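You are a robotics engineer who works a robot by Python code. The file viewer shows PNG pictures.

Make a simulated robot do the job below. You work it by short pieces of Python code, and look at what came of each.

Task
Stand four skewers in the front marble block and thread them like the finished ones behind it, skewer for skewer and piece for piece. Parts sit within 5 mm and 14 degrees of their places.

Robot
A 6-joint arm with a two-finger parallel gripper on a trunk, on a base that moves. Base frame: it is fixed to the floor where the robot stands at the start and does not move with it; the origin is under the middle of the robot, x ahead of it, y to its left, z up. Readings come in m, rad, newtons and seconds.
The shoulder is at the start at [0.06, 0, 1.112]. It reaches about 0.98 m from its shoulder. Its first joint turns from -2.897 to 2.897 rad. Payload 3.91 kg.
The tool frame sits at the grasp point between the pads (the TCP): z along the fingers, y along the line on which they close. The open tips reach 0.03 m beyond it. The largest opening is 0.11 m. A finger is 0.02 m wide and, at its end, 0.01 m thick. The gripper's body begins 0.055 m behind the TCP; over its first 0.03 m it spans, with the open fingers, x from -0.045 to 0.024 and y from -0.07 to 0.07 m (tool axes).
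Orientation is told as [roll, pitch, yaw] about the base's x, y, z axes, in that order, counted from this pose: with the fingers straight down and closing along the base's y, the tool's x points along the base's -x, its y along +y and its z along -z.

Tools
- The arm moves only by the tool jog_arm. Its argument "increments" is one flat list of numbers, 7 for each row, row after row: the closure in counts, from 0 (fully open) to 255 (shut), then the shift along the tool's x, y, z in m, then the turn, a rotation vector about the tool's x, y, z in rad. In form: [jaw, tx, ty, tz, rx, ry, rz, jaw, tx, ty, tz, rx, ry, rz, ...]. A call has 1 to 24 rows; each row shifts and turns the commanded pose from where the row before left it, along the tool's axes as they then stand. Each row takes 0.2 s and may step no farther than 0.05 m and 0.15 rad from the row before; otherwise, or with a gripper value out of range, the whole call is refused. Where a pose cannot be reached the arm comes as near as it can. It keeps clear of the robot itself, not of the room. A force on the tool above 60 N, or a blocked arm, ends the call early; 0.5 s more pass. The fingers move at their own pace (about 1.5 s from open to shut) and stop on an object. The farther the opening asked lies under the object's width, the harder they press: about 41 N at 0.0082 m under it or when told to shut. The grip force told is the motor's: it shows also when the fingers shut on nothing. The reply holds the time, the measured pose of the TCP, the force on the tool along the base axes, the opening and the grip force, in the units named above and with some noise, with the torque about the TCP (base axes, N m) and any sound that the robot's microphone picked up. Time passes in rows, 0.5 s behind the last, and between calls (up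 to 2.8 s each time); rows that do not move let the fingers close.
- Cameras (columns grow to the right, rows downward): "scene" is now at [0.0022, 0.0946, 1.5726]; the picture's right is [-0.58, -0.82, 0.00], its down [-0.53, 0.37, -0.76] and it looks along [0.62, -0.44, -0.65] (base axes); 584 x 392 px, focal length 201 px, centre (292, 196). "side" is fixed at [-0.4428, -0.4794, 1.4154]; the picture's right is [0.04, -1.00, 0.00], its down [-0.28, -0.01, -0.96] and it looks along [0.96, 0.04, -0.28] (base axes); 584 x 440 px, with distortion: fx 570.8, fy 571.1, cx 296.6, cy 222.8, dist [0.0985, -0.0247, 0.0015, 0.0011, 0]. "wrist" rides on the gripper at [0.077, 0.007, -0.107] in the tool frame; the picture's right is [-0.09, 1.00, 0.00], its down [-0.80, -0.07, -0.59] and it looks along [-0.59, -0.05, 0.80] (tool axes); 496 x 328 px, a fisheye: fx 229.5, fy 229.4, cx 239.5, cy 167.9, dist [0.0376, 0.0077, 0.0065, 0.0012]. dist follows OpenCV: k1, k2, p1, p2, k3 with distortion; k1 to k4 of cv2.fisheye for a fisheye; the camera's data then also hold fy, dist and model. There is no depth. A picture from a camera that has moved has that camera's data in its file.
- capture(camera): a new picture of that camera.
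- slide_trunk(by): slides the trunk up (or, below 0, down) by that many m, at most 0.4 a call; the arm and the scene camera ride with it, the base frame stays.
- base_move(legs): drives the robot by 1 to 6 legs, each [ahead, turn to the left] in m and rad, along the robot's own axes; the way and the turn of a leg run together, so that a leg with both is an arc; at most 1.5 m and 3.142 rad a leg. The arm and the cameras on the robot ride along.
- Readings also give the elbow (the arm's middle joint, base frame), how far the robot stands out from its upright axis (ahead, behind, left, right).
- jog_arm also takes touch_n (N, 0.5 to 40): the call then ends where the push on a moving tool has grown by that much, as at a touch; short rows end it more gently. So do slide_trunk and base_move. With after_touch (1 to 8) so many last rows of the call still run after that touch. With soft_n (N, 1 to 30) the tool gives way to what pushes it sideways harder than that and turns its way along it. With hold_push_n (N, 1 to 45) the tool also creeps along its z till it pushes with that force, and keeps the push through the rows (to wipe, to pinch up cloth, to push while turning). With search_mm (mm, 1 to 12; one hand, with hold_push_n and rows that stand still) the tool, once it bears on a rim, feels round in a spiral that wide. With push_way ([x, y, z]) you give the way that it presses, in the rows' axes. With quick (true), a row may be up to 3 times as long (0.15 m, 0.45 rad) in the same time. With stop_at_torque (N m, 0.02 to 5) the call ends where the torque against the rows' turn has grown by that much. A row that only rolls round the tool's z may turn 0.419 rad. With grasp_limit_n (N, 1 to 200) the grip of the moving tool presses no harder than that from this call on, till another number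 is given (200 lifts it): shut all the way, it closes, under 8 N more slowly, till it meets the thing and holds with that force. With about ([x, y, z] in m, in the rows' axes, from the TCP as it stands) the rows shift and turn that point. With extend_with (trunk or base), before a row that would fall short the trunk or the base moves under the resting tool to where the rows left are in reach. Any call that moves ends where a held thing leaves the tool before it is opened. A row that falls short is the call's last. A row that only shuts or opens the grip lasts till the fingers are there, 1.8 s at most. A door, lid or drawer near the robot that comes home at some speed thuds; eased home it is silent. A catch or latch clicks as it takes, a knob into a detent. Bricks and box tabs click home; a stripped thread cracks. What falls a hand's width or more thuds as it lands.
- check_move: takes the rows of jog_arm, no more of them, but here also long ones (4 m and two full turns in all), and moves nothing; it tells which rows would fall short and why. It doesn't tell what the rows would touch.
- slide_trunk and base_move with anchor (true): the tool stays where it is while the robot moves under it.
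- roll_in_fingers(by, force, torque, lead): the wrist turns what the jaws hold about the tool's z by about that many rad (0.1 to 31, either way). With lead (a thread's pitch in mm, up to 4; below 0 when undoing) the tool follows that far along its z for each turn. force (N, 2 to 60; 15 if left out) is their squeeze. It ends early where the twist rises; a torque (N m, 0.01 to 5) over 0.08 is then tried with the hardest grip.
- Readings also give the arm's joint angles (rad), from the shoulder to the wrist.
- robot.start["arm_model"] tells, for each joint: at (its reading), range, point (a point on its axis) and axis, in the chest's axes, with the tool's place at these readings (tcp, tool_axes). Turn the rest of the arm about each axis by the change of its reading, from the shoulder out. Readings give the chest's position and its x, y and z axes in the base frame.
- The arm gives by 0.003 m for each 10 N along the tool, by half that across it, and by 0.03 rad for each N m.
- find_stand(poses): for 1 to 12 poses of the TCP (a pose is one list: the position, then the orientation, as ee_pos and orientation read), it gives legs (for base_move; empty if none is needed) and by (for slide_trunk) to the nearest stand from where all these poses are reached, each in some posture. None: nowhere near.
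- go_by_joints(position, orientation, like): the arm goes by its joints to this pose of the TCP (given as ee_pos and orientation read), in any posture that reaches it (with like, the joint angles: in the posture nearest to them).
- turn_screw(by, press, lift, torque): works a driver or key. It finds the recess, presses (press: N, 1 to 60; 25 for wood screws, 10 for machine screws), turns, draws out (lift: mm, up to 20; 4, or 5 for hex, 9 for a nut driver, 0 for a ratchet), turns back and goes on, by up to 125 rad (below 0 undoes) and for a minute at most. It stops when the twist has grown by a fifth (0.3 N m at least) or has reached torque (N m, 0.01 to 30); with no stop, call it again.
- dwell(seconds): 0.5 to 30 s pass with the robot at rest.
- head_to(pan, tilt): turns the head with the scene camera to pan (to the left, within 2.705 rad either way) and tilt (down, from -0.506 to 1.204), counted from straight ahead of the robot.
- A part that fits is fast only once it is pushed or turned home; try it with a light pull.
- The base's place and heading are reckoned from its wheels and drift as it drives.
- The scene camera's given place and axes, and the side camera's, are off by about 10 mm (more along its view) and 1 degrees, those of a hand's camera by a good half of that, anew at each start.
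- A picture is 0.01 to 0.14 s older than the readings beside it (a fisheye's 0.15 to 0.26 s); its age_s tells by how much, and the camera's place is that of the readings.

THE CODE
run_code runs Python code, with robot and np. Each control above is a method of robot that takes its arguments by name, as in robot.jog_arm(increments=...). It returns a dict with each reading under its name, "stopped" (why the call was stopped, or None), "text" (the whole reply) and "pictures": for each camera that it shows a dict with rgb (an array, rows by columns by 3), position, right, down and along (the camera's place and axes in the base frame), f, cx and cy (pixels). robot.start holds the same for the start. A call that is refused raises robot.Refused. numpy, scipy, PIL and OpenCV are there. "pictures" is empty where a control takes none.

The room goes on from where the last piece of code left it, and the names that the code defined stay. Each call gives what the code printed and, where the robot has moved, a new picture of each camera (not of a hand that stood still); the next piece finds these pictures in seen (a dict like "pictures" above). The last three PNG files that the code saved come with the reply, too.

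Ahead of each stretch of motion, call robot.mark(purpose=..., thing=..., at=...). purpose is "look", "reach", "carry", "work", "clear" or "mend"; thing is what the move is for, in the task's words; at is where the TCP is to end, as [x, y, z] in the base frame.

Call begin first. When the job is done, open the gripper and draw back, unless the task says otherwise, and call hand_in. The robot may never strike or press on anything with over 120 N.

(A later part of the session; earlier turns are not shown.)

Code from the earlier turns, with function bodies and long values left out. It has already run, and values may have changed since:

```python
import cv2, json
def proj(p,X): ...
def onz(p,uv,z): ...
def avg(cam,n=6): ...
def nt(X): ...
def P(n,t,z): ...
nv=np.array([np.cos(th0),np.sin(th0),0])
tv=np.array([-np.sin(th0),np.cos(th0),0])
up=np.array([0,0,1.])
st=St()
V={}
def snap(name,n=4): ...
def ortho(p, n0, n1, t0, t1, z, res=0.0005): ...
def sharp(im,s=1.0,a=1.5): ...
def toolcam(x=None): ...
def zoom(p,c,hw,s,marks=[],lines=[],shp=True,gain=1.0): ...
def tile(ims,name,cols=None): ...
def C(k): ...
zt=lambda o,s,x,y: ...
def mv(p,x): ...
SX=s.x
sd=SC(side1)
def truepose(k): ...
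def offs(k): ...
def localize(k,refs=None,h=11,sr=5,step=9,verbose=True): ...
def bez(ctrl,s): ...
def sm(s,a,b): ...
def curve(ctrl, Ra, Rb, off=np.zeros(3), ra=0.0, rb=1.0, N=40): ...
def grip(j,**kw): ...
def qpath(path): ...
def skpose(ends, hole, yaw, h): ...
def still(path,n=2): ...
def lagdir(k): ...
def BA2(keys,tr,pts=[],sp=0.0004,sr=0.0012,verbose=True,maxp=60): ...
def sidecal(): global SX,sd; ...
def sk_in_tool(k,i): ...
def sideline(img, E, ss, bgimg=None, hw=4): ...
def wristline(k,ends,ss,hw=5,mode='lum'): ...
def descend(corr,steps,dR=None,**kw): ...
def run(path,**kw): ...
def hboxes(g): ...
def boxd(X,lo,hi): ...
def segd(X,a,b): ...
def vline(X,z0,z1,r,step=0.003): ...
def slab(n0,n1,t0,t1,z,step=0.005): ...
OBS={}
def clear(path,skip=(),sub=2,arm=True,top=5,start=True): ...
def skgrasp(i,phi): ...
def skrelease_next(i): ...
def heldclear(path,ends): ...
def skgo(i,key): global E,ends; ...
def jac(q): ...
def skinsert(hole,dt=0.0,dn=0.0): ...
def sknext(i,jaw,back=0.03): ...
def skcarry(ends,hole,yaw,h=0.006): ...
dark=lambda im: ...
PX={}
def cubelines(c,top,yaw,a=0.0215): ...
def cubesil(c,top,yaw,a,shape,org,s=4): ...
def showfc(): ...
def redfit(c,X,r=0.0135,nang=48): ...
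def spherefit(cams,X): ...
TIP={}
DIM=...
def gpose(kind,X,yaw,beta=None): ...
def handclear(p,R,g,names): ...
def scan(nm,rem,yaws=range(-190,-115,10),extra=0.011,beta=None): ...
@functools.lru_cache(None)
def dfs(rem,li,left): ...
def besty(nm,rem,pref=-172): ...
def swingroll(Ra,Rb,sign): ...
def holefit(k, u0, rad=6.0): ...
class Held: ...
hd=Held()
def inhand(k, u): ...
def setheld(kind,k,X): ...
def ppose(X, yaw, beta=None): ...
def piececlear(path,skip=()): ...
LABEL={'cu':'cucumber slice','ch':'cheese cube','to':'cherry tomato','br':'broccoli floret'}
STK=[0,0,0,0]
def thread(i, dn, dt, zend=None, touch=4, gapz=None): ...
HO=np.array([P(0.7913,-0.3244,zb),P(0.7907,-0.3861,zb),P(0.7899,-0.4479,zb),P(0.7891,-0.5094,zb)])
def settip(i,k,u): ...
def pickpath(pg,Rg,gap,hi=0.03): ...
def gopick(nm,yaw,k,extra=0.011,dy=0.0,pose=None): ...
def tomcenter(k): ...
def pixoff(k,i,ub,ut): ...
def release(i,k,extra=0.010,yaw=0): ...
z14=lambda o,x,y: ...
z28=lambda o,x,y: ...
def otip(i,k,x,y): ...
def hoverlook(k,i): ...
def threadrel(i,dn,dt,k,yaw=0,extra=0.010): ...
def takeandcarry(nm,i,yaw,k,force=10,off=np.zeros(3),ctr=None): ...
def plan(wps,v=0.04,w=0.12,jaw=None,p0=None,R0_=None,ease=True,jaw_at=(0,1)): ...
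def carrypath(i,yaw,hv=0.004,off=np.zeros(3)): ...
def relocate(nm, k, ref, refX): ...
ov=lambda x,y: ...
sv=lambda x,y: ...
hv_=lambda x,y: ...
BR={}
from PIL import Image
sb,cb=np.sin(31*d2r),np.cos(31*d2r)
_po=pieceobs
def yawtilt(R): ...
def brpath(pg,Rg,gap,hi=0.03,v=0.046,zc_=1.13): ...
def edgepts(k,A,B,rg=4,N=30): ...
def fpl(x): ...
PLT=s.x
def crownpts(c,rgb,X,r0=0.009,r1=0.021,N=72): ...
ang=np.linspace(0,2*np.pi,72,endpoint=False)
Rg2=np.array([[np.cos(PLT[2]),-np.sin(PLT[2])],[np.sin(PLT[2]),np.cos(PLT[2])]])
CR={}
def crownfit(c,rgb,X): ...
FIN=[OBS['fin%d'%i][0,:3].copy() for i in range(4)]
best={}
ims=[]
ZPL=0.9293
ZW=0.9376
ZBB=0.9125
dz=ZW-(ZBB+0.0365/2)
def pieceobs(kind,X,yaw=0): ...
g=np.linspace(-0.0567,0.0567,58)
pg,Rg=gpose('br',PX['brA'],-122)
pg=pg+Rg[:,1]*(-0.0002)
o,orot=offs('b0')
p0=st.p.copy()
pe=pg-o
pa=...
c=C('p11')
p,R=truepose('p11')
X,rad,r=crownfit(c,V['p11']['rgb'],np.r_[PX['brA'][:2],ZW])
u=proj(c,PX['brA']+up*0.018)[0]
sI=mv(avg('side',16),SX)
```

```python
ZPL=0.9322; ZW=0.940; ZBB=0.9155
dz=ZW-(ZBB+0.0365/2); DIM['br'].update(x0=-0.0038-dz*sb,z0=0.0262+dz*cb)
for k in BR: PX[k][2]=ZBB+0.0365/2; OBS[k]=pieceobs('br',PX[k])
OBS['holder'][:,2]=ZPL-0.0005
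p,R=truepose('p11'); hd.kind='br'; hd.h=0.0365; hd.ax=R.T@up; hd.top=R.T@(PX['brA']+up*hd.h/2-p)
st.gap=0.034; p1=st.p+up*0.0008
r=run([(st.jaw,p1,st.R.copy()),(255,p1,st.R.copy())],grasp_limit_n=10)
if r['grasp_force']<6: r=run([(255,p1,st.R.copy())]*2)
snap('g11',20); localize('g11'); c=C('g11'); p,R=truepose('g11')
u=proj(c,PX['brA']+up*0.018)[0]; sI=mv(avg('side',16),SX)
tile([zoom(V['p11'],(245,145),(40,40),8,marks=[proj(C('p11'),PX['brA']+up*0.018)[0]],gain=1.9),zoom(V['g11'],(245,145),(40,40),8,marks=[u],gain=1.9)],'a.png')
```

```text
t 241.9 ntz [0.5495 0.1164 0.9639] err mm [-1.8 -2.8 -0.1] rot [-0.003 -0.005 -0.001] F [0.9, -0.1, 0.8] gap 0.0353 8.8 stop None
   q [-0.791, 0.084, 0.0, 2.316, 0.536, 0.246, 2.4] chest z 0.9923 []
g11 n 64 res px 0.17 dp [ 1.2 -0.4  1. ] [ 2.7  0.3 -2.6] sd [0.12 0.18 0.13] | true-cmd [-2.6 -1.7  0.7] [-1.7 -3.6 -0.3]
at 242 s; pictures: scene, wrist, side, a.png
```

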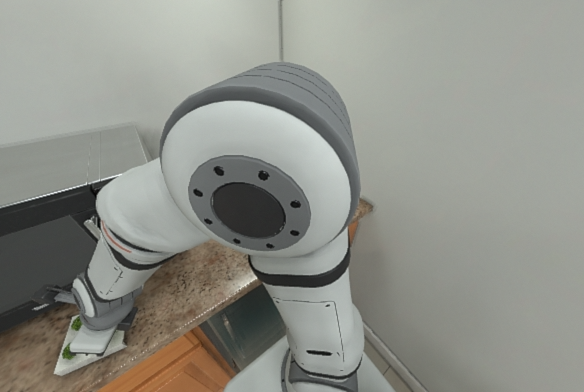

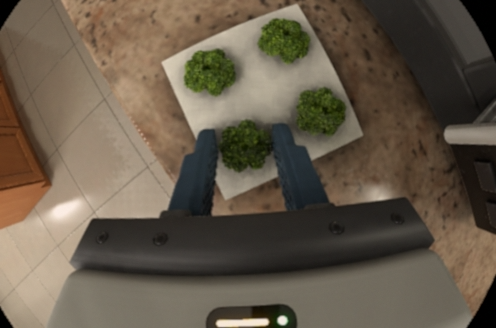

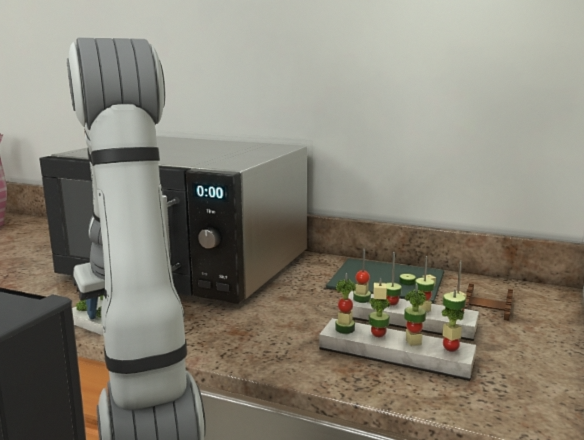

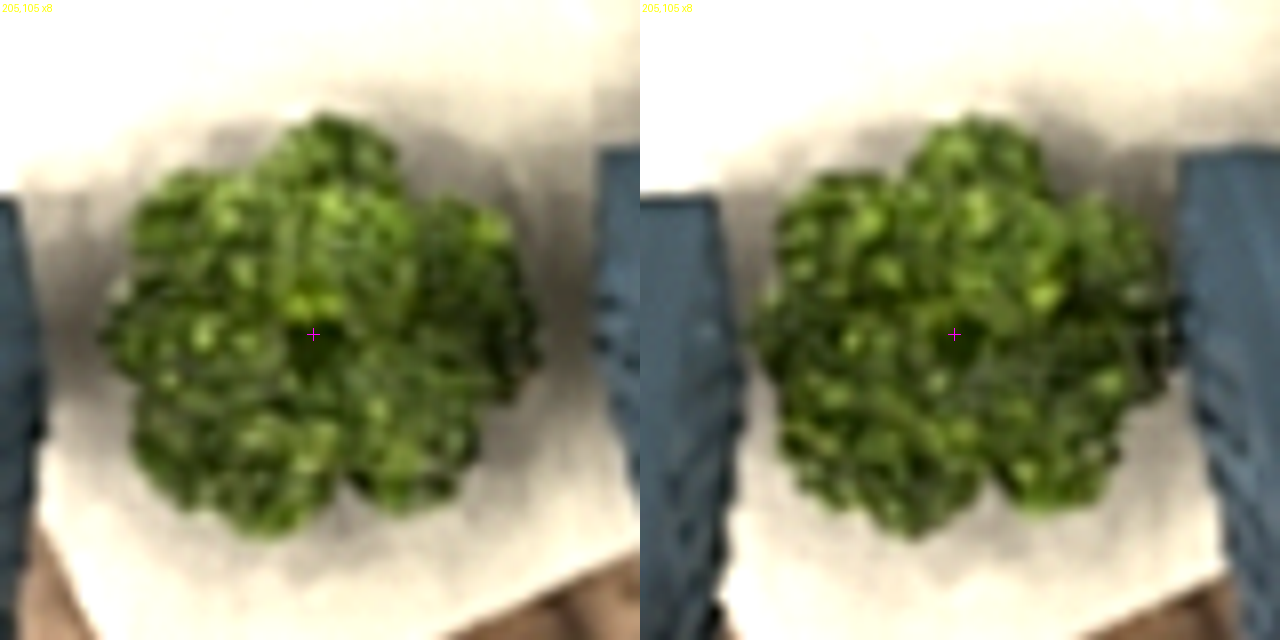

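```python
hd.ax=R.T@up; hd.top=R.T@(PX['brA']+up*hd.h/2-p); print(hd.top*1e3,hd.ax); hd.top[1]=0.0002; st.gap=0.0353
OBS.pop('brA',None)
def brcarry(i,yaw,hv=0.006,off=np.zeros(3),v=0.043):
    b=hd.top-hd.ax*hd.h; B0=st.p+st.R@b; B1=TIP[i]+up*hv+off; p1,R1=ppose(B1,yaw); Ba=B0+up*0.03
    n0,t0,z0=nt(Ba)[0]; n1,t1,z1=nt(B1)[0]
    c=[Ba,Ba+up*0.06,P(n0-0.03,t0-0.02,z0+0.10),P(0.55,-0.06,1.07),P(0.63,-0.22,1.10),P(n1-0.035,t1+0.04,1.115),B1+up*0.06,B1+up*0.014]
    first=[(st.jaw,st.p+up*d,st.R.copy()) for d in (0.005,0.015,0.03)]
    pa=plan(curve(c,st.R,R1,b,0.2,0.88,N=60),v=v,w=0.13,p0=first[-1][1])
    return first+pa+[(st.jaw,p1+up*d,R1) for d in (0.006,0.002,0,0)]
pa=brcarry(1,-175,v=0.044); c=clear(pa,top=7); pc=piececlear(pa,skip=('holder',)); print(pc); Q=qpath(pa)
print('mw',min(handclear(p_,R_,0.036,['mw','handle','knob']) for j,p_,R_ in pa))
for (j,p_,R_),q in zip(pa,Q): print(np.round(nt(p_+R_@(hd.top-hd.ax*hd.h))[0],3),np.round(yawtilt(R_),0),np.round(q,2))
```

```text
[ 1.8995 -0.1416 15.92  ] [ 0.5154  0.0039 -0.8569]
clear: tip/holder 4.4@0, tip/brB 7.4@0, tip/brD 18.2@0, shank/brB 18.7@0, shank/holder 23.4@0, tip/counter 26.9@0, tip/sk1 28.5@21
[18, 18, 19, 29, 60, 87, 86, 85, 74, 75, 87, 95, 104, 81, 72, 66, 55, 37, 18, 10, 6, 4, 4]
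rows 23 min [-0.7911 -0.3098  1.6921  0.3134  0.263   2.3288  0.    ] max [0.3589 0.1997 2.301  0.5187 0.8545 2.6127 0.    ] maxstep [0.1268 0.0933 0.0884 0.0608 0.1103 0.0642]
mw 0.05676739224700291
[0.557 0.127 0.92 ] [-122.   31.] [-0.79  0.08  2.3   0.52  0.26  2.42  0.  ]
[0.557 0.127 0.93 ] [-122.   31.] [-0.79  0.07  2.29  0.47  0.29  2.47  0.  ]
[0.557 0.127 0.945] [-122.   31.] [-0.79  0.04  2.27  0.41  0.33  2.54  0.  ]
[0.555 0.126 0.966] [-122.   31.] [-0.79 -0.    2.25  0.35  0.39  2.6   0.  ]
[0.551 0.104 1.002] [-122.   31.] [-0.75 -0.09  2.23  0.31  0.5   2.61  0.  ]
[0.552 0.068 1.025] [-124.   31.] [-0.67 -0.18  2.24  0.32  0.58  2.58  0.  ]
[0.559 0.028 1.041] [-128.   31.] [-0.57 -0.24  2.26  0.32  0.64  2.57  0.  ]
[ 0.57  -0.013  1.053] [-132.   31.] [-0.46 -0.29  2.26  0.33  0.7   2.53  0.  ]
[ 0.584 -0.053  1.063] [-136.   31.] [-0.33 -0.31  2.25  0.35  0.74  2.47  0.  ]
[ 0.6   -0.093  1.072] [-140.   31.] [-0.2  -0.31  2.22  0.37  0.78  2.42  0.  ]
[ 0.618 -0.132  1.079] [-145.   31.] [-0.08 -0.29  2.19  0.39  0.81  2.37  0.  ]
[ 0.638 -0.17   1.086] [-149.   31.] [ 0.02 -0.25  2.14  0.4   0.84  2.34  0.  ]
[ 0.66  -0.208  1.092] [-153.   31.] [ 0.11 -0.2   2.08  0.4   0.85  2.33  0.  ]
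[ 0.683 -0.244  1.097] [-158.   31.] [ 0.19 -0.14  2.01  0.4   0.85  2.34  0.  ]
[ 0.708 -0.28   1.1  ] [-162.   31.] [ 0.24 -0.08  1.94  0.38  0.85  2.36  0.  ]
[ 0.734 -0.315  1.102] [-167.   31.] [ 0.29 -0.    1.85  0.36  0.85  2.41  0.  ]
[ 0.762 -0.349  1.101] [-172.   31.] [0.32 0.08 1.76 0.33 0.84 2.47 0.  ]
[ 0.789 -0.38   1.088] [-175.   31.] [0.35 0.16 1.69 0.32 0.82 2.5  0.  ]
[ 0.794 -0.385  1.068] [-175.   31.] [0.36 0.19 1.71 0.34 0.78 2.48 0.  ]
[ 0.794 -0.385  1.06 ] [-175.   31.] [0.36 0.2  1.73 0.35 0.76 2.47 0.  ]
[ 0.794 -0.385  1.056] [-175.   31.] [0.36 0.2  1.73 0.35 0.75 2.46 0.  ]
[ 0.794 -0.385  1.054] [-175.   31.] [0.36 0.2  1.74 0.35 0.74 2.46 0.  ]
[ 0.794 -0.385  1.054] [-175.   31.] [0.36 0.2  1.74 0.35 0.74 2.46 0.  ]
at 242 s; pictures: none, as the robot has not moved
```

```python
pa=still(pa,1)
robot.mark(purpose='carry',thing=LABEL['br'],at=list(ppose(HO[1]+up*STK[1],-175)[0]))
run(pa); hoverlook('h11',1)
c=C('h11')
tile([zoom(V['g11'],(245,145),(40,40),8,marks=[hd.u],gain=1.9),zoom(V['h11'],(245,145),(40,40),8,marks=[hd.u],gain=1.5),zoom(hd.side,proj(sd,TIP[1]+up*0.015)[0],(22,22),14,marks=proj(sd,[TIP[1],hd.B,hd.B+up*hd.h]),gain=1.3)],'b.png')
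```

```text
t 246.8 ntz [ 0.7819 -0.3865  1.1066] err mm [-2.5 -0.8  2.9] rot [-0.001 -0.002 -0.003] F [0.2, -1.2, 0.4] gap 0.0353 9.4 stop None
   q [0.365, 0.192, 0.0, 1.742, 0.354, 0.745, 2.454] chest z 0.9923 []
h11 n 394 res px 0.05 dp [-0.3 -2.8 -0.4] [ 1.2 -2.3 -0.4] sd [0.13 0.13 0.06] | true-cmd [-2.4 -1.   2.1] [-0.  -3.8 -1.8]
bottom - tip (mm) [-2.18 -1.02  8.09] axis [-0.0038  0.      1.    ]
in the x28 crop: top [221. 219.] bottom [232. 208.] tip [199. 129.] rod [205. 143.]
at 247 s; pictures: scene, wrist, side, a.png, b.png
```

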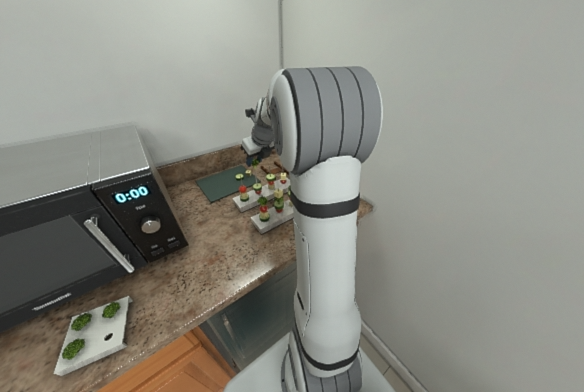

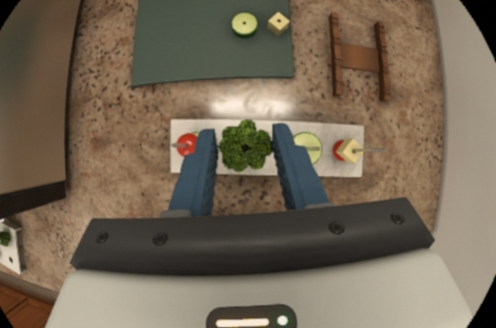

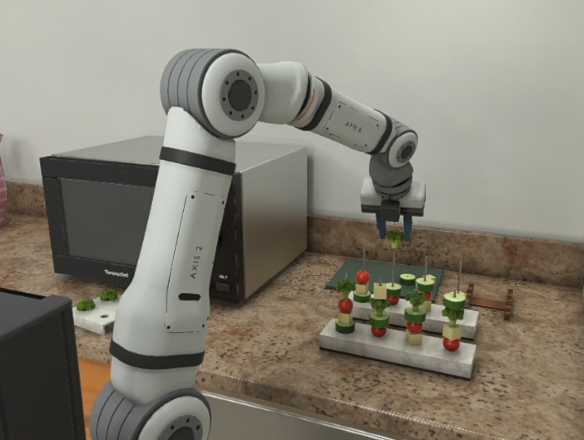

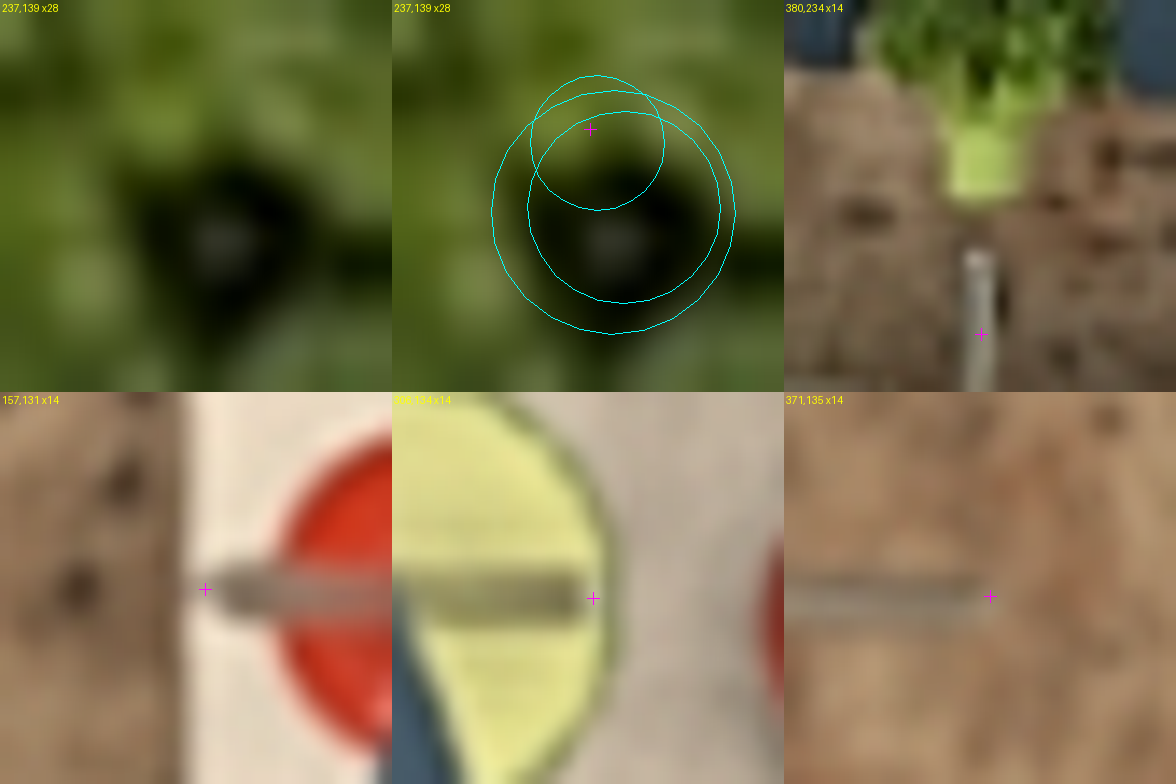

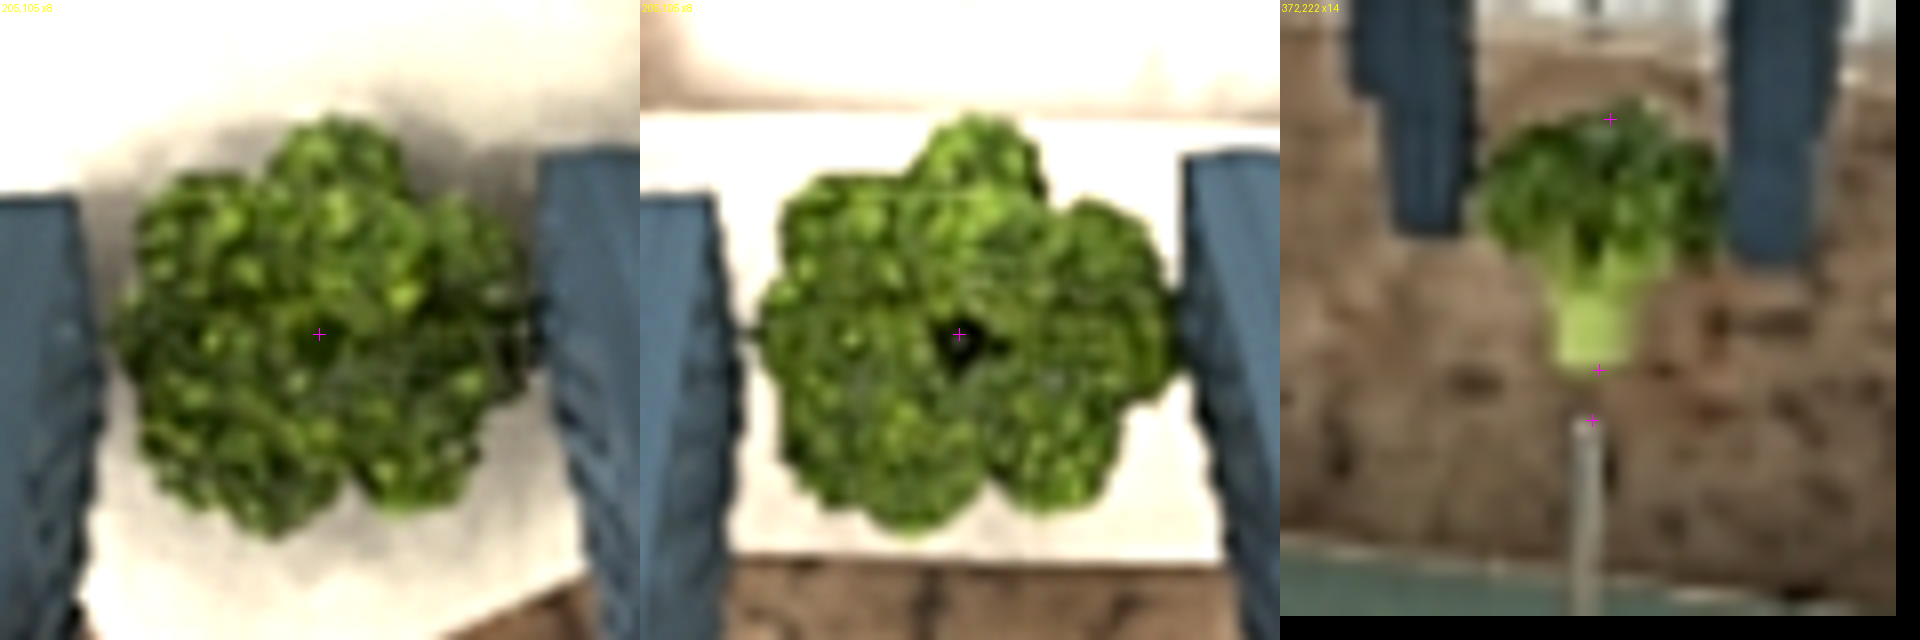

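```python
hd.top=hd.top+hd.ax*0.0015; hd.B=hd.B+up*0.0015
threadrel(1,0.0024,0.0011,'o11')
```

```text
clear: tip/sk1 14.3@7, shank/sk1 14.5@11, tip/s1cu 15.7@14, tip/s2cu 17.7@14, shank/s2cu 18.9@14
t 251.1 ntz [ 0.7806 -0.3876  1.0263] err mm [-2.7 -2.   1.2] rot [-0.003 -0.004  0.   ] F [-0.5, 0.9, -0.8] gap 0.0353 9.1 stop None
   q [0.37, 0.26, 0.0, 1.876, 0.463, 0.56, 2.314] chest z 0.9923 []
bottom above support mm -1.1 [-0.01, 0.03, -0.01]
t 251.9 ntz [ 0.7807 -0.3875  1.0261] err mm [-2.6 -1.9  1. ] rot [-0.003 -0.004  0.   ] F [0.0, 0.0, -0.6] gap 0.0446 0.1 stop None
   q [0.37, 0.26, 0.0, 1.876, 0.463, 0.559, 2.314] chest z 0.9923 []
o11 n 261 res px 0.06 dp [ 0.5 -1.7 -0.7] [ 2.8 -3.1 -1.5] sd [0.1  0.12 0.06] | true-cmd [-2.8 -2.4  1.5] [-0.5 -4.2 -1.4]
at 252 s; pictures: scene, wrist, side, b.png
```

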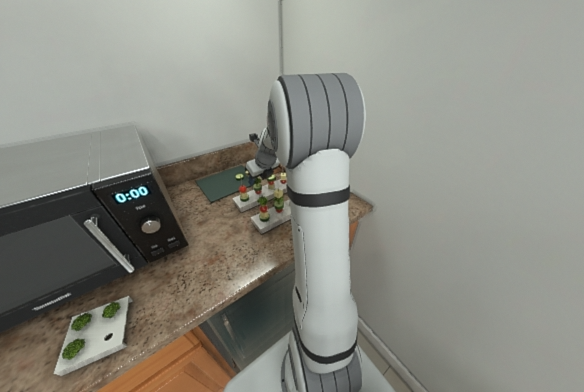

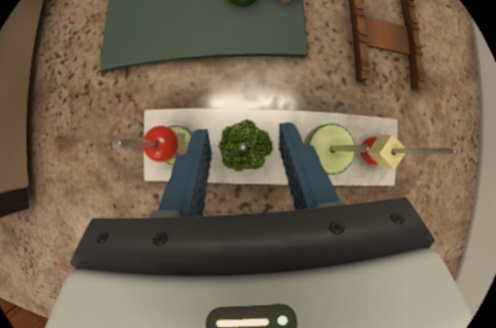

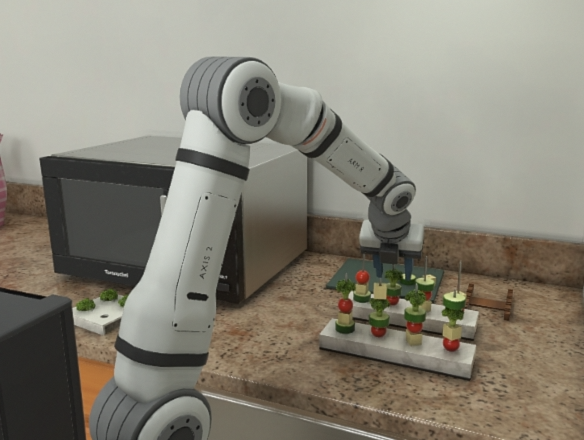

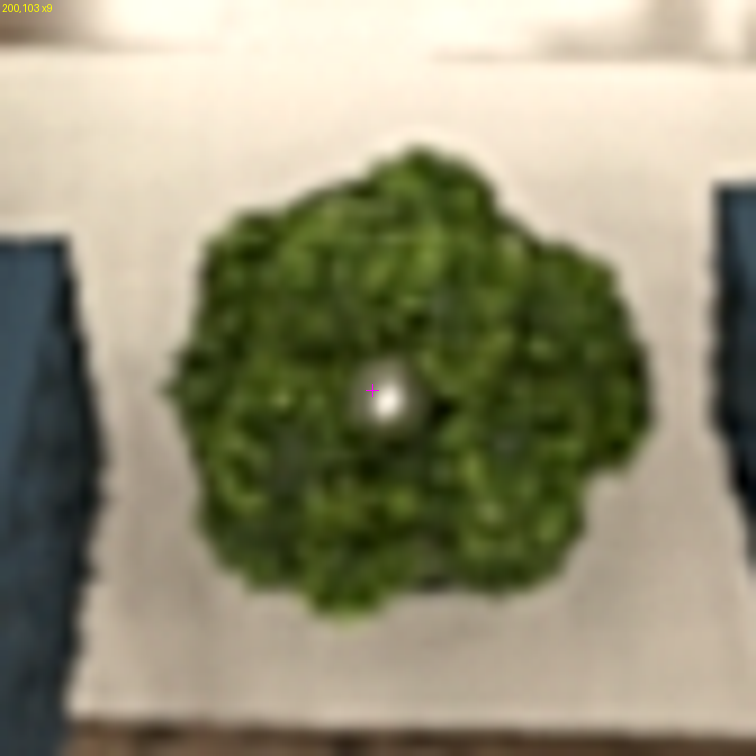

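```python
otip(1,'o11',385,401)
ims=[]
for k in ('b0','p11','v0'):
    c=C(k); L=proj(c,[P(0.668,0.055,z) for z in np.linspace(0.955,1.15,20)]); ims.append(zoom(V[k],L[4] if k!='v0' else L[10],(50,40),5,lines=[L],gain=1.3))
L=proj(sd,[P(0.668,0.055,z) for z in np.linspace(0.955,1.15,20)]); sI=mv(avg('side',10),SX); ims.append(zoom(sI,L[10],(50,60),4,lines=[L],gain=1.3))
ims.append(zoom(sI,proj(sd,HO[1]+up*0.06)[0],(30,30),8,marks=proj(sd,[HO[1]+up*0.0391,HO[1]+up*0.0756,TIP[1]]),gain=1.4))
tile(ims,'a.png',3)
```

```text
tip 1 lean [ -0.5   -0.63 108.7 ] change [-3.99 -1.62  0.  ]
at 252 s; pictures: a.png
```

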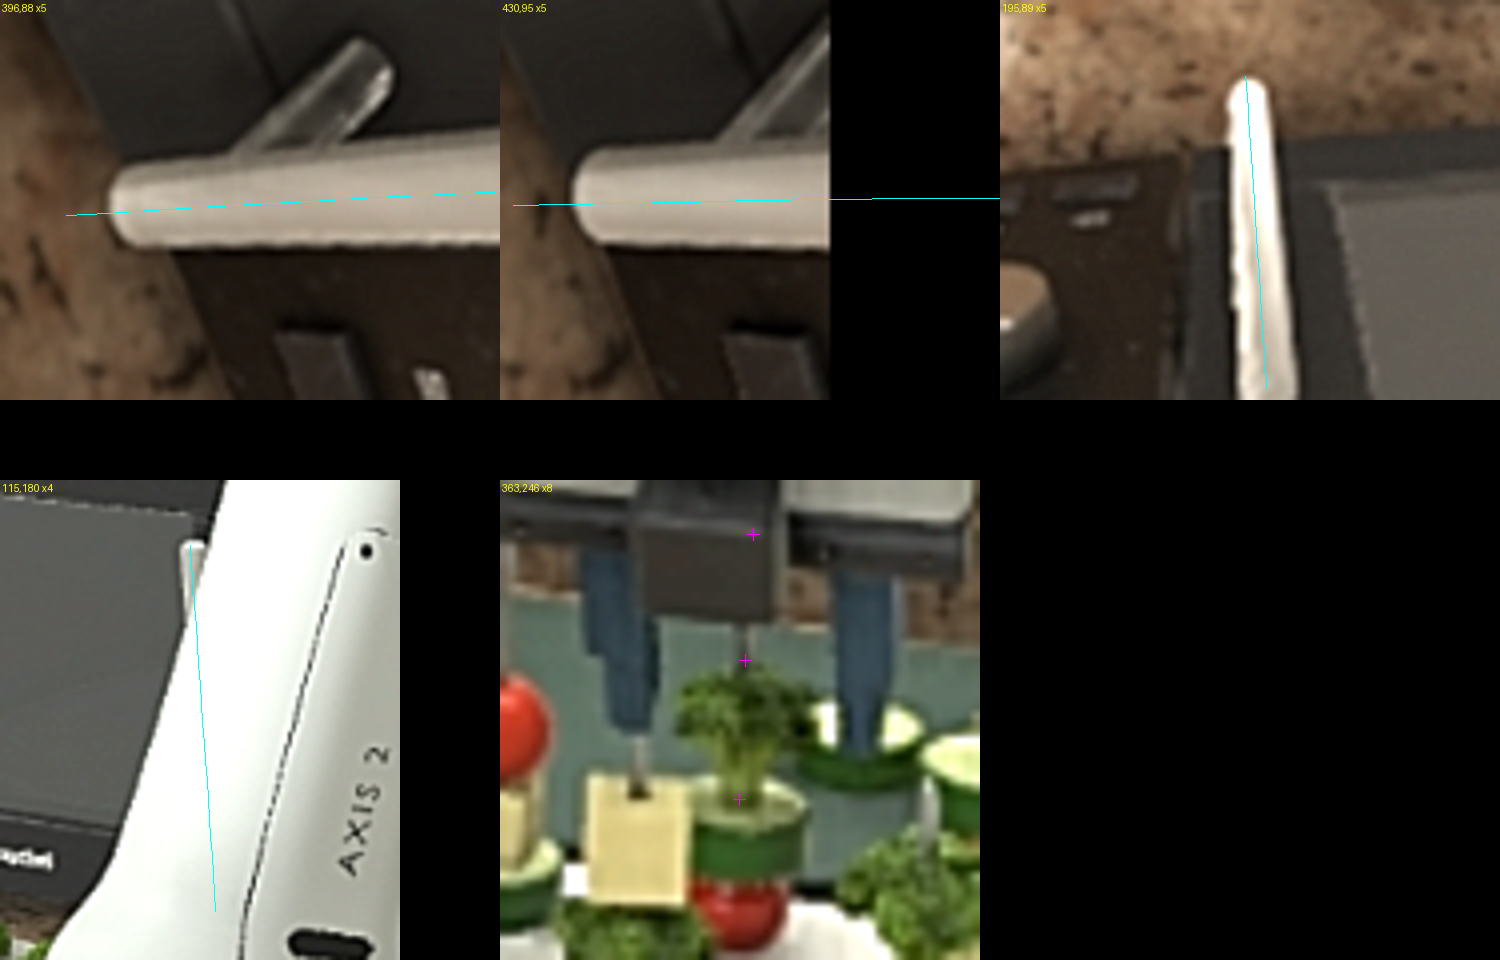

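```python
OFFB=P(-0.0028,-0.0019,0.0007); ZG=0.9654
def brpick(nm,yaw,k,v=0.047):
    pg,Rg=gpose('br',PX[nm],yaw); pg=pg+Rg[:,1]*(-0.0002); pg[2]=ZG; pe=pg-OFFB
    pa=brpath(pe,Rg,0.045,hi=0.032,v=v); pa=pa+[(pa[-1][0],pe+up*d,Rg) for d in (0.018,0.008,0.002,0,0)]
    if len(pa)<24: pa=still(pa,1)
    n=len(pa); ck=[(j,p+OFFB*min(1,i/8),R) for i,(j,p,R) in enumerate(pa)]
    c=clear(ck,top=8); qpath(pa); print('mw',min(handclear(p_,R_,0.045,['mw','handle','knob']) for j,p_,R_ in ck)); assert c>0.0015 and n<=24
    robot.mark(purpose='reach',thing=LABEL['br'],at=list(pg))
    run(pa); snap(k,16); localize(k); c=C(k); p,R=truepose(k)
    X,rad,r=crownfit(c,V[k]['rgb'],np.r_[PX[nm][:2],ZW]); print('crown',nt(X)[0],'vs PX',np.round(nt(X-PX[nm])[0][:2]*1e3,2),rad,np.isnan(r).sum(),'in tool',R.T@(X-p)*1e3,'true z',p[2])
    PX[nm][:2]=X[:2]; hd.kind='br'; hd.h=0.0365; hd.ax=R.T@up; hd.top=R.T@(PX[nm]+up*(hd.h/2+0.0015)-p); print('top in tool',hd.top*1e3)
    zoom(V[k],(245,140),(60,50),7,marks=proj(toolcam(),hd.top),gain=1.7).save('a.png')
print(nt(truepose('g11')[0]),nt(truepose('p11')[0]),gpose('br',PX['brD'],-120)[0][2])
brpick('brD',-120,'p12')
```

```text
[[0.5488 0.1175 0.9647]] [[0.5488 0.1174 0.964 ]] 0.9644149279630535
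clear: tip/holder 3.3@20, tip/s1br 3.9@0, tip/brC 4.5@20, tip/brD 4.6@19, shank/brD 13.2@20, tip/s2cu 14.8@0, tip/sk1 16.2@1, shank/brC 17.2@20
rows 23 min [-0.8615 -0.286   1.7874  0.2818  0.2699  2.3282  0.    ] max [0.3616 0.2387 2.2135 0.4298 0.8472 2.6923 0.    ] maxstep [0.1349 0.1012 0.0748 0.0587 0.1012 0.0775]
mw 0.05089593320573327
t 256.6 ntz [0.5615 0.1718 0.9634] err mm [-1.  -1.8 -1.3] rot [-0.004 -0.007  0.002] F [0.1, 0.6, 0.0] gap 0.0446 0.0 stop None
   q [-0.862, 0.185, 0.0, 2.182, 0.414, 0.265, 2.55] chest z 0.9923 []
p12 n 112 res px 0.14 dp [ 0.7 -0.6  0.8] [ 2.9 -0.5 -0.2] sd [0.12 0.11 0.15] | true-cmd [-2.8 -1.6  0.2] [-0.9 -6.9  2.5]
crown [0.565  0.1807 0.94  ] vs PX [0.03 0.34] 0.017430638860826828 6 in tool [-4.0975  0.0402 26.6052] true z 0.9648869115425366
top in tool [ 2.8868  0.1273 15.0526]
at 257 s; pictures: scene, wrist, side, a.png
```

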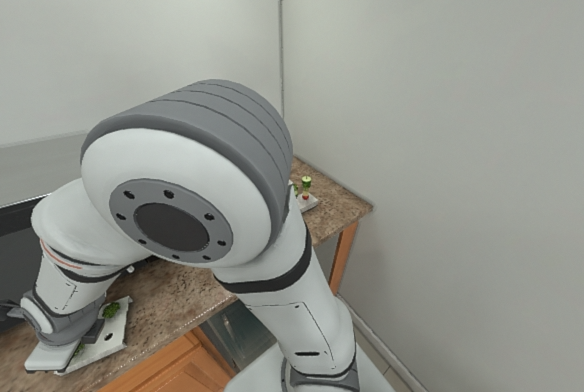

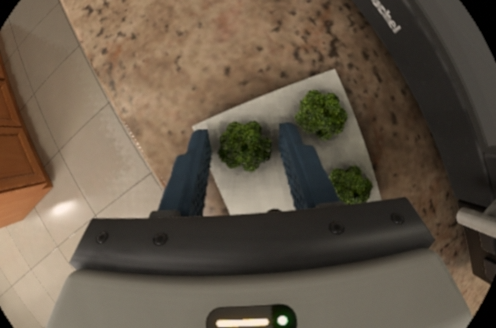

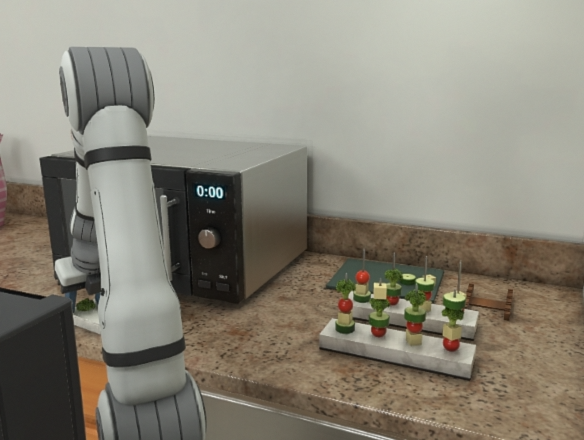

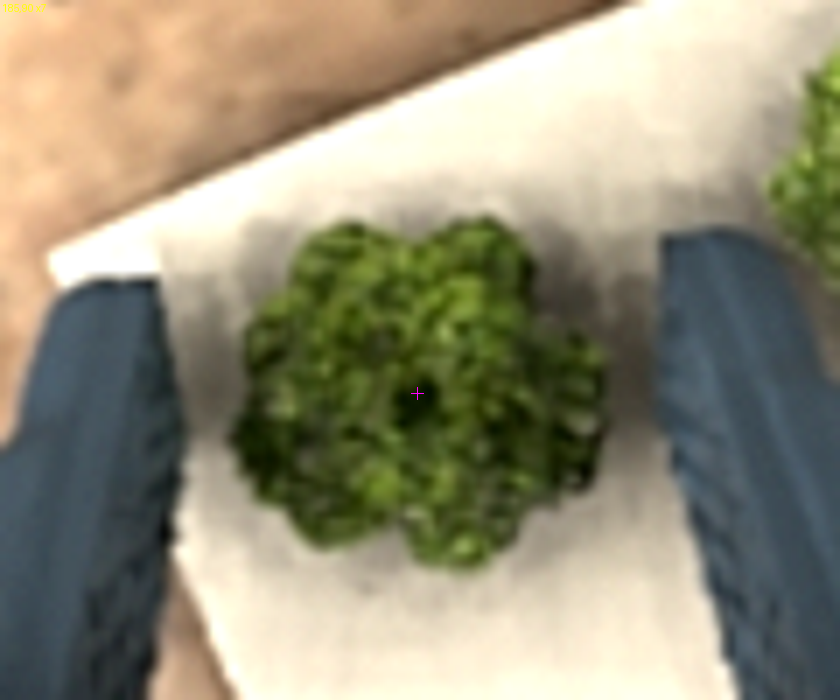

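```python
def brcarry(i,yaw,hv=0.005,off=np.zeros(3),v=0.043):
    b=hd.top-hd.ax*hd.h; B0=st.p+st.R@b; B1=TIP[i]+up*hv+off; p1,R1=ppose(B1,yaw); Ba=B0+up*0.022
    n0,t0,z0=nt(Ba)[0]; n1,t1,z1=nt(B1)[0]
    c=[Ba,Ba+up*0.07,P(n0-0.03,t0-0.02,z0+0.105),P(0.545,-0.06,1.07),P(0.63,-0.23,1.10),P(n1-0.035,t1+0.04,1.115),B1+up*0.06,B1+up*0.014]
    first=[(st.jaw,st.p+up*d,st.R.copy()) for d in (0.007,0.022)]
    pa=plan(curve(c,st.R,R1,b,0.2,0.88,N=60),v=v,w=0.13,p0=first[-1][1])
    pa=first+pa+[(st.jaw,p1+up*d,R1) for d in (0.005,0.001,0)]
    return still(pa,min(2,24-len(pa))) if len(pa)<24 else pa
def brtake(nm,i,yaw,k,v=0.044,off=P(0.0024,0.001,-0.0015)):
    OBS.pop(nm,None); st.gap=0.0353; j0=st.jaw; p0=st.p.copy(); dy=hd.top[1]-0.0002
    if abs(dy)<0.0008: dy=0
    st.p=p0+st.R[:,1]*dy; st.jaw=255; hd.top[1]=0.0002
    pa=brcarry(i,yaw,off=off,v=v); c=clear(pa); pc=piececlear(pa,skip=('holder',)); print(pc); qpath(pa); p1=st.p.copy(); st.jaw=j0; st.p=p0
    print('mw',min(handclear(p_,R_,0.036,['mw','handle','knob']) for j,p_,R_ in pa))
    assert c>0.002 and min(pc[:-5])>3 and len(pa)<=24
    r=run(([(j0,p1,st.R.copy())] if dy else [])+[(255,p1,st.R.copy())],grasp_limit_n=10)
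    if r['grasp_force']<6: r=run([(255,p1,st.R.copy())]*2)
    assert r['grasp_force']>5 and 0.033<r['finger_gap']<0.038
    snap('g'+k[1:],8)
    robot.mark(purpose='carry',thing=LABEL['br'],at=list(ppose(HO[i]+up*STK[i],yaw)[0]))
    run(pa); hoverlook(k,i)
    tile([zoom(V['p'+k[1:]],(245,145),(34,34),7,marks=[hd.u],gain=1.9),zoom(V[k],(245,145),(34,34),7,marks=[hd.u],gain=1.5),zoom(hd.side,proj(sd,TIP[i]+up*0.015)[0],(17,17),14,marks=proj(sd,[TIP[i],hd.B,hd.B+up*hd.h]),gain=1.3)],'b.png')
brtake('brD',3,-175,'h12',v=0.048)
```

```text
clear: tip/holder 6.1@0, tip/brC 7.9@0, shank/brC 19.3@0, tip/sk3 25.0@22, shank/holder 25.1@0
[19, 19, 26, 60, 76, 79, 76, 73, 70, 84, 99, 104, 70, 51, 53, 67, 64, 50, 36, 15, 6, 2, 1, 1]
rows 24 min [-0.8615 -0.3011  1.506   0.2765  0.2879  2.1325  0.    ] max [0.5742 0.3466 2.2371 0.4729 0.9373 2.679  0.    ] maxstep [0.1451 0.1016 0.1098 0.0542 0.1025 0.0849]
mw 0.05030877556216463
t 258.0 ntz [0.5605 0.1717 0.9643] err mm [-2.  -1.8 -0.4] rot [-0.004 -0.007  0.003] F [-0.4, -0.7, 2.2] gap 0.0341 7.4 stop None
   q [-0.862, 0.183, 0.0, 2.182, 0.412, 0.265, 2.552] chest z 0.9923 []
t 262.9 ntz [ 0.7813 -0.5109  1.1022] err mm [-3.5 -1.3  2.3] rot [ 0.    -0.009  0.003] F [-0.6, -0.1, -0.1] gap 0.0341 7.8 stop None
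   q [0.585, 0.34, 0.0, 1.546, 0.456, 0.866, 2.204] chest z 0.9923 []
h12 n 315 res px 0.05 dp [-0.3 -1.3 -0.7] [ 1.1 -1.5 -1.6] sd [0.17 0.13 0.08] | true-cmd [-2.8 -1.5  2.8] [ 1.8 -8.6  2.3]
bottom - tip (mm) [-0.01 -0.43  6.39] axis [-0.0086 -0.0018  1.    ]
in the x28 crop: top [219. 201.] bottom [227. 196.] tip [213. 197.] rod [215. 210.]
at 263 s; pictures: scene, wrist, side, a.png, b.png
```

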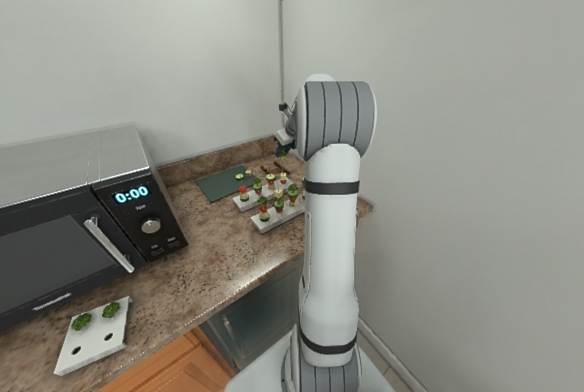

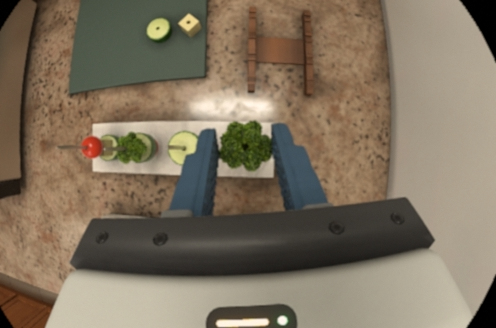

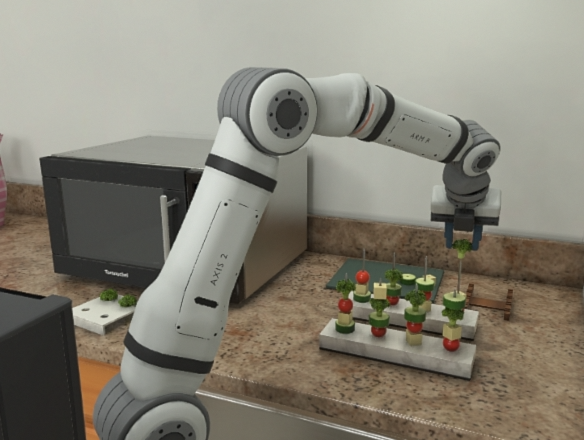

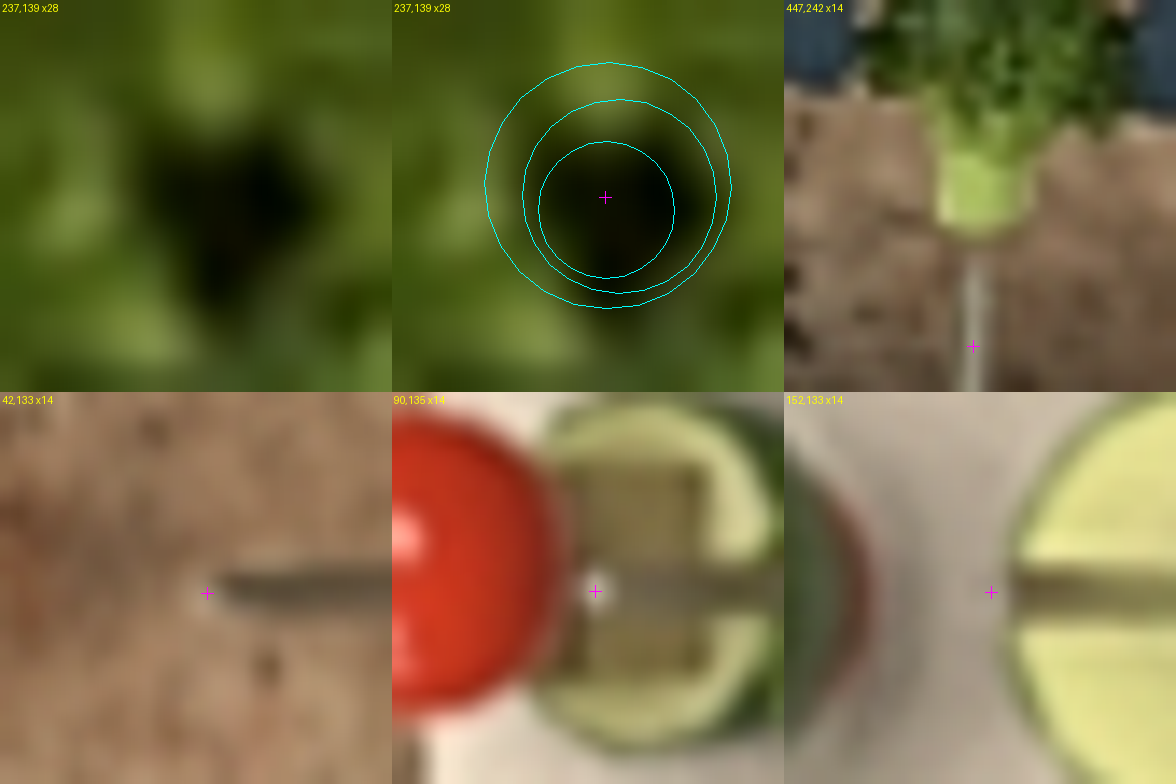

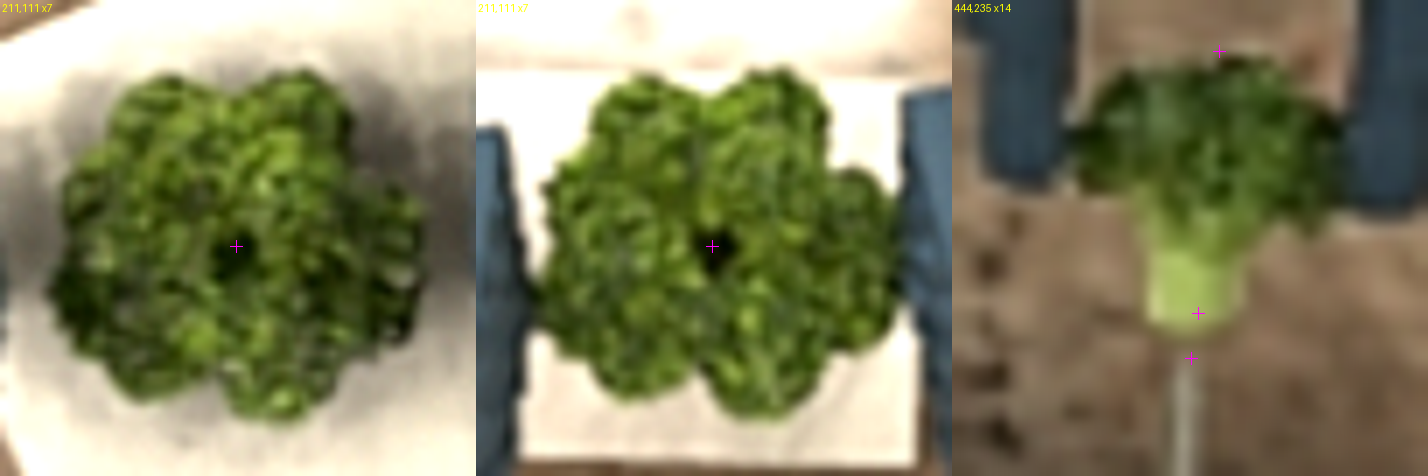

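```python
def reg(ka,kb,r0,r1,u=None):
    u=hd.u if u is None else u; S=4
    def prep(k):
        g=np.log(V[k]['rgb'][...,1].astype(np.float32)+8); x0,y0=int(u[0])-36,int(u[1])-36; g=g[y0:y0+72,x0:x0+72]
        g=cv2.resize(g,None,fx=S,fy=S,interpolation=cv2.INTER_CUBIC); return g-cv2.GaussianBlur(g,(0,0),2.5*S)
    a,b=prep(ka),prep(kb); yy,xx=np.mgrid[:72*S,:72*S]; cx,cy=(u[0]-int(u[0])+36+.5)*S,(u[1]-int(u[1])+36+.5)*S; rr=np.hypot(xx-cx,yy-cy)/S
    m=(rr>=r0)&(rr<=r1)&(np.abs(xx-cx)<24*S); X=np.c_[xx[m]-cx,yy[m]-cy]; A=a[m]; A=(A-A.mean())/A.std()
    def f(x):
        c_,s_=np.cos(x[2]),np.sin(x[2]); Y=X@np.array([[c_,s_],[-s_,c_]])+x[:2]*S+[cx,cy]
        from scipy.ndimage import map_coordinates
        B=map_coordinates(b,[Y[:,1],Y[:,0]],order=1); return -(A*(B-B.mean())/B.std()).mean()
    from scipy.optimize import minimize
    s=min((minimize(f,[0,0,t],method='Nelder-Mead',options=dict(initial_simplex=np.array([[0,0,t],[.5,0,t],[0,.5,t],[0,0,t+.03]]))) for t in (-0.1,0,0.1)),key=lambda s:s.fun)
    return np.round(np.r_[s.x[:2],np.degrees(s.x[2]),-s.fun],2)
for a,b in (('p11','g11'),('g11','h11'),('p12','g12'),('g12','h12')):
    print(a,b,'inner',reg(a,b,0,12),'mid',reg(a,b,12,19),'outer',reg(a,b,20,28))
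tile([zoom(V[k],(245,145),(32,32),7,marks=[hd.u],gain=1.9) for k in ('p12','g12','h12')],'a.png')
```

```text
p11 g11 inner [ 0.58 -0.22  0.54  0.56] mid [ 0.74 -0.09 -0.44  0.62] outer [0.71 0.1  0.07 0.65]
g11 h11 inner [-0.02 -0.03  0.18  0.69] mid [ 0.06 -0.11  0.06  0.62] outer [-0.04 -0.09 -0.12  0.57]
p12 g12 inner [ 0.68 -0.39  0.1   0.59] mid [ 1.18 -0.45 -3.09  0.41] outer [ 0.7  -0.42 -1.31  0.65]
g12 h12 inner [ 0.16 -0.31 -0.7   0.73] mid [-0.08 -0.11  0.29  0.51] outer [-0.15  0.14 -0.19  0.6 ]
at 263 s; pictures: a.png
```

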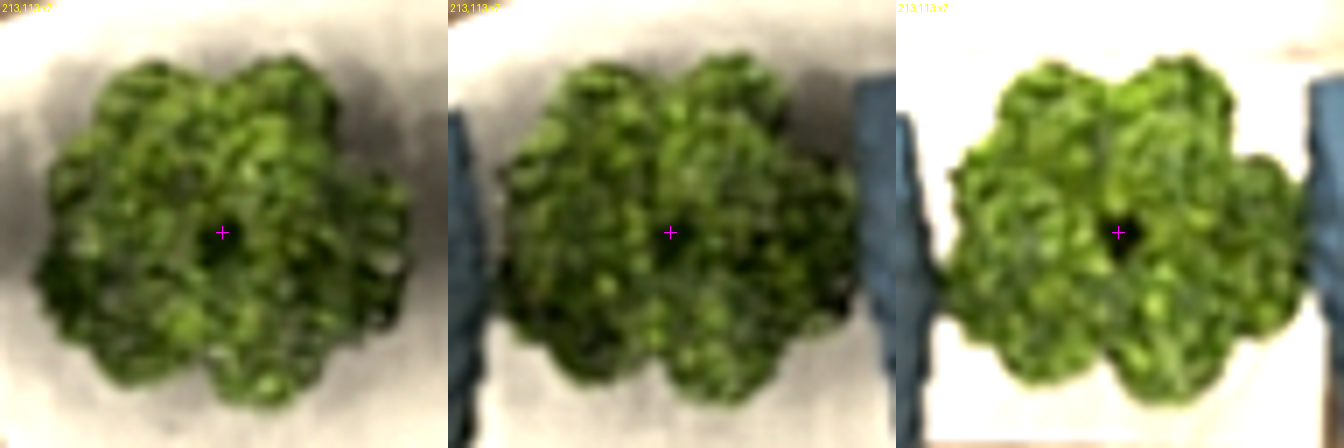

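```python
hd.top=hd.top-hd.ax*0.0003; hd.B=hd.B-up*0.0003
threadrel(3,0.0007,0.0004,'o12')
```

```text
clear: shank/sk3 14.2@11, tip/sk3 14.3@10, tip/s2cu 15.4@13, tip/s3ch 15.7@13, shank/s2cu 24.5@13
t 267.0 ntz [ 0.7789 -0.5108  1.0324] err mm [-3.  -2.2  1.9] rot [ 0.    -0.009  0.003] F [0.3, 0.6, 0.3] gap 0.0341 7.6 stop None
   q [0.585, 0.386, 0.0, 1.677, 0.539, 0.712, 2.087] chest z 0.9923 []
bottom above support mm 0.2 [0.0, -0.02, 0.01]
t 268.0 ntz [ 0.7791 -0.5108  1.0322] err mm [-2.8 -2.2  1.7] rot [ 0.    -0.009  0.003] F [0.2, 0.2, 0.5] gap 0.0452 0.0 stop None
   q [0.585, 0.386, 0.0, 1.677, 0.539, 0.712, 2.087] chest z 0.9923 []
o12 n 227 res px 0.06 dp [-0.6 -0.8 -0. ] [ 2.8 -0.2  0.7] sd [0.12 0.11 0.08] | true-cmd [-2.5 -0.5  1.8] [ 1.  -8.9  2.4]
at 268 s; pictures: scene, wrist, side, b.png
```

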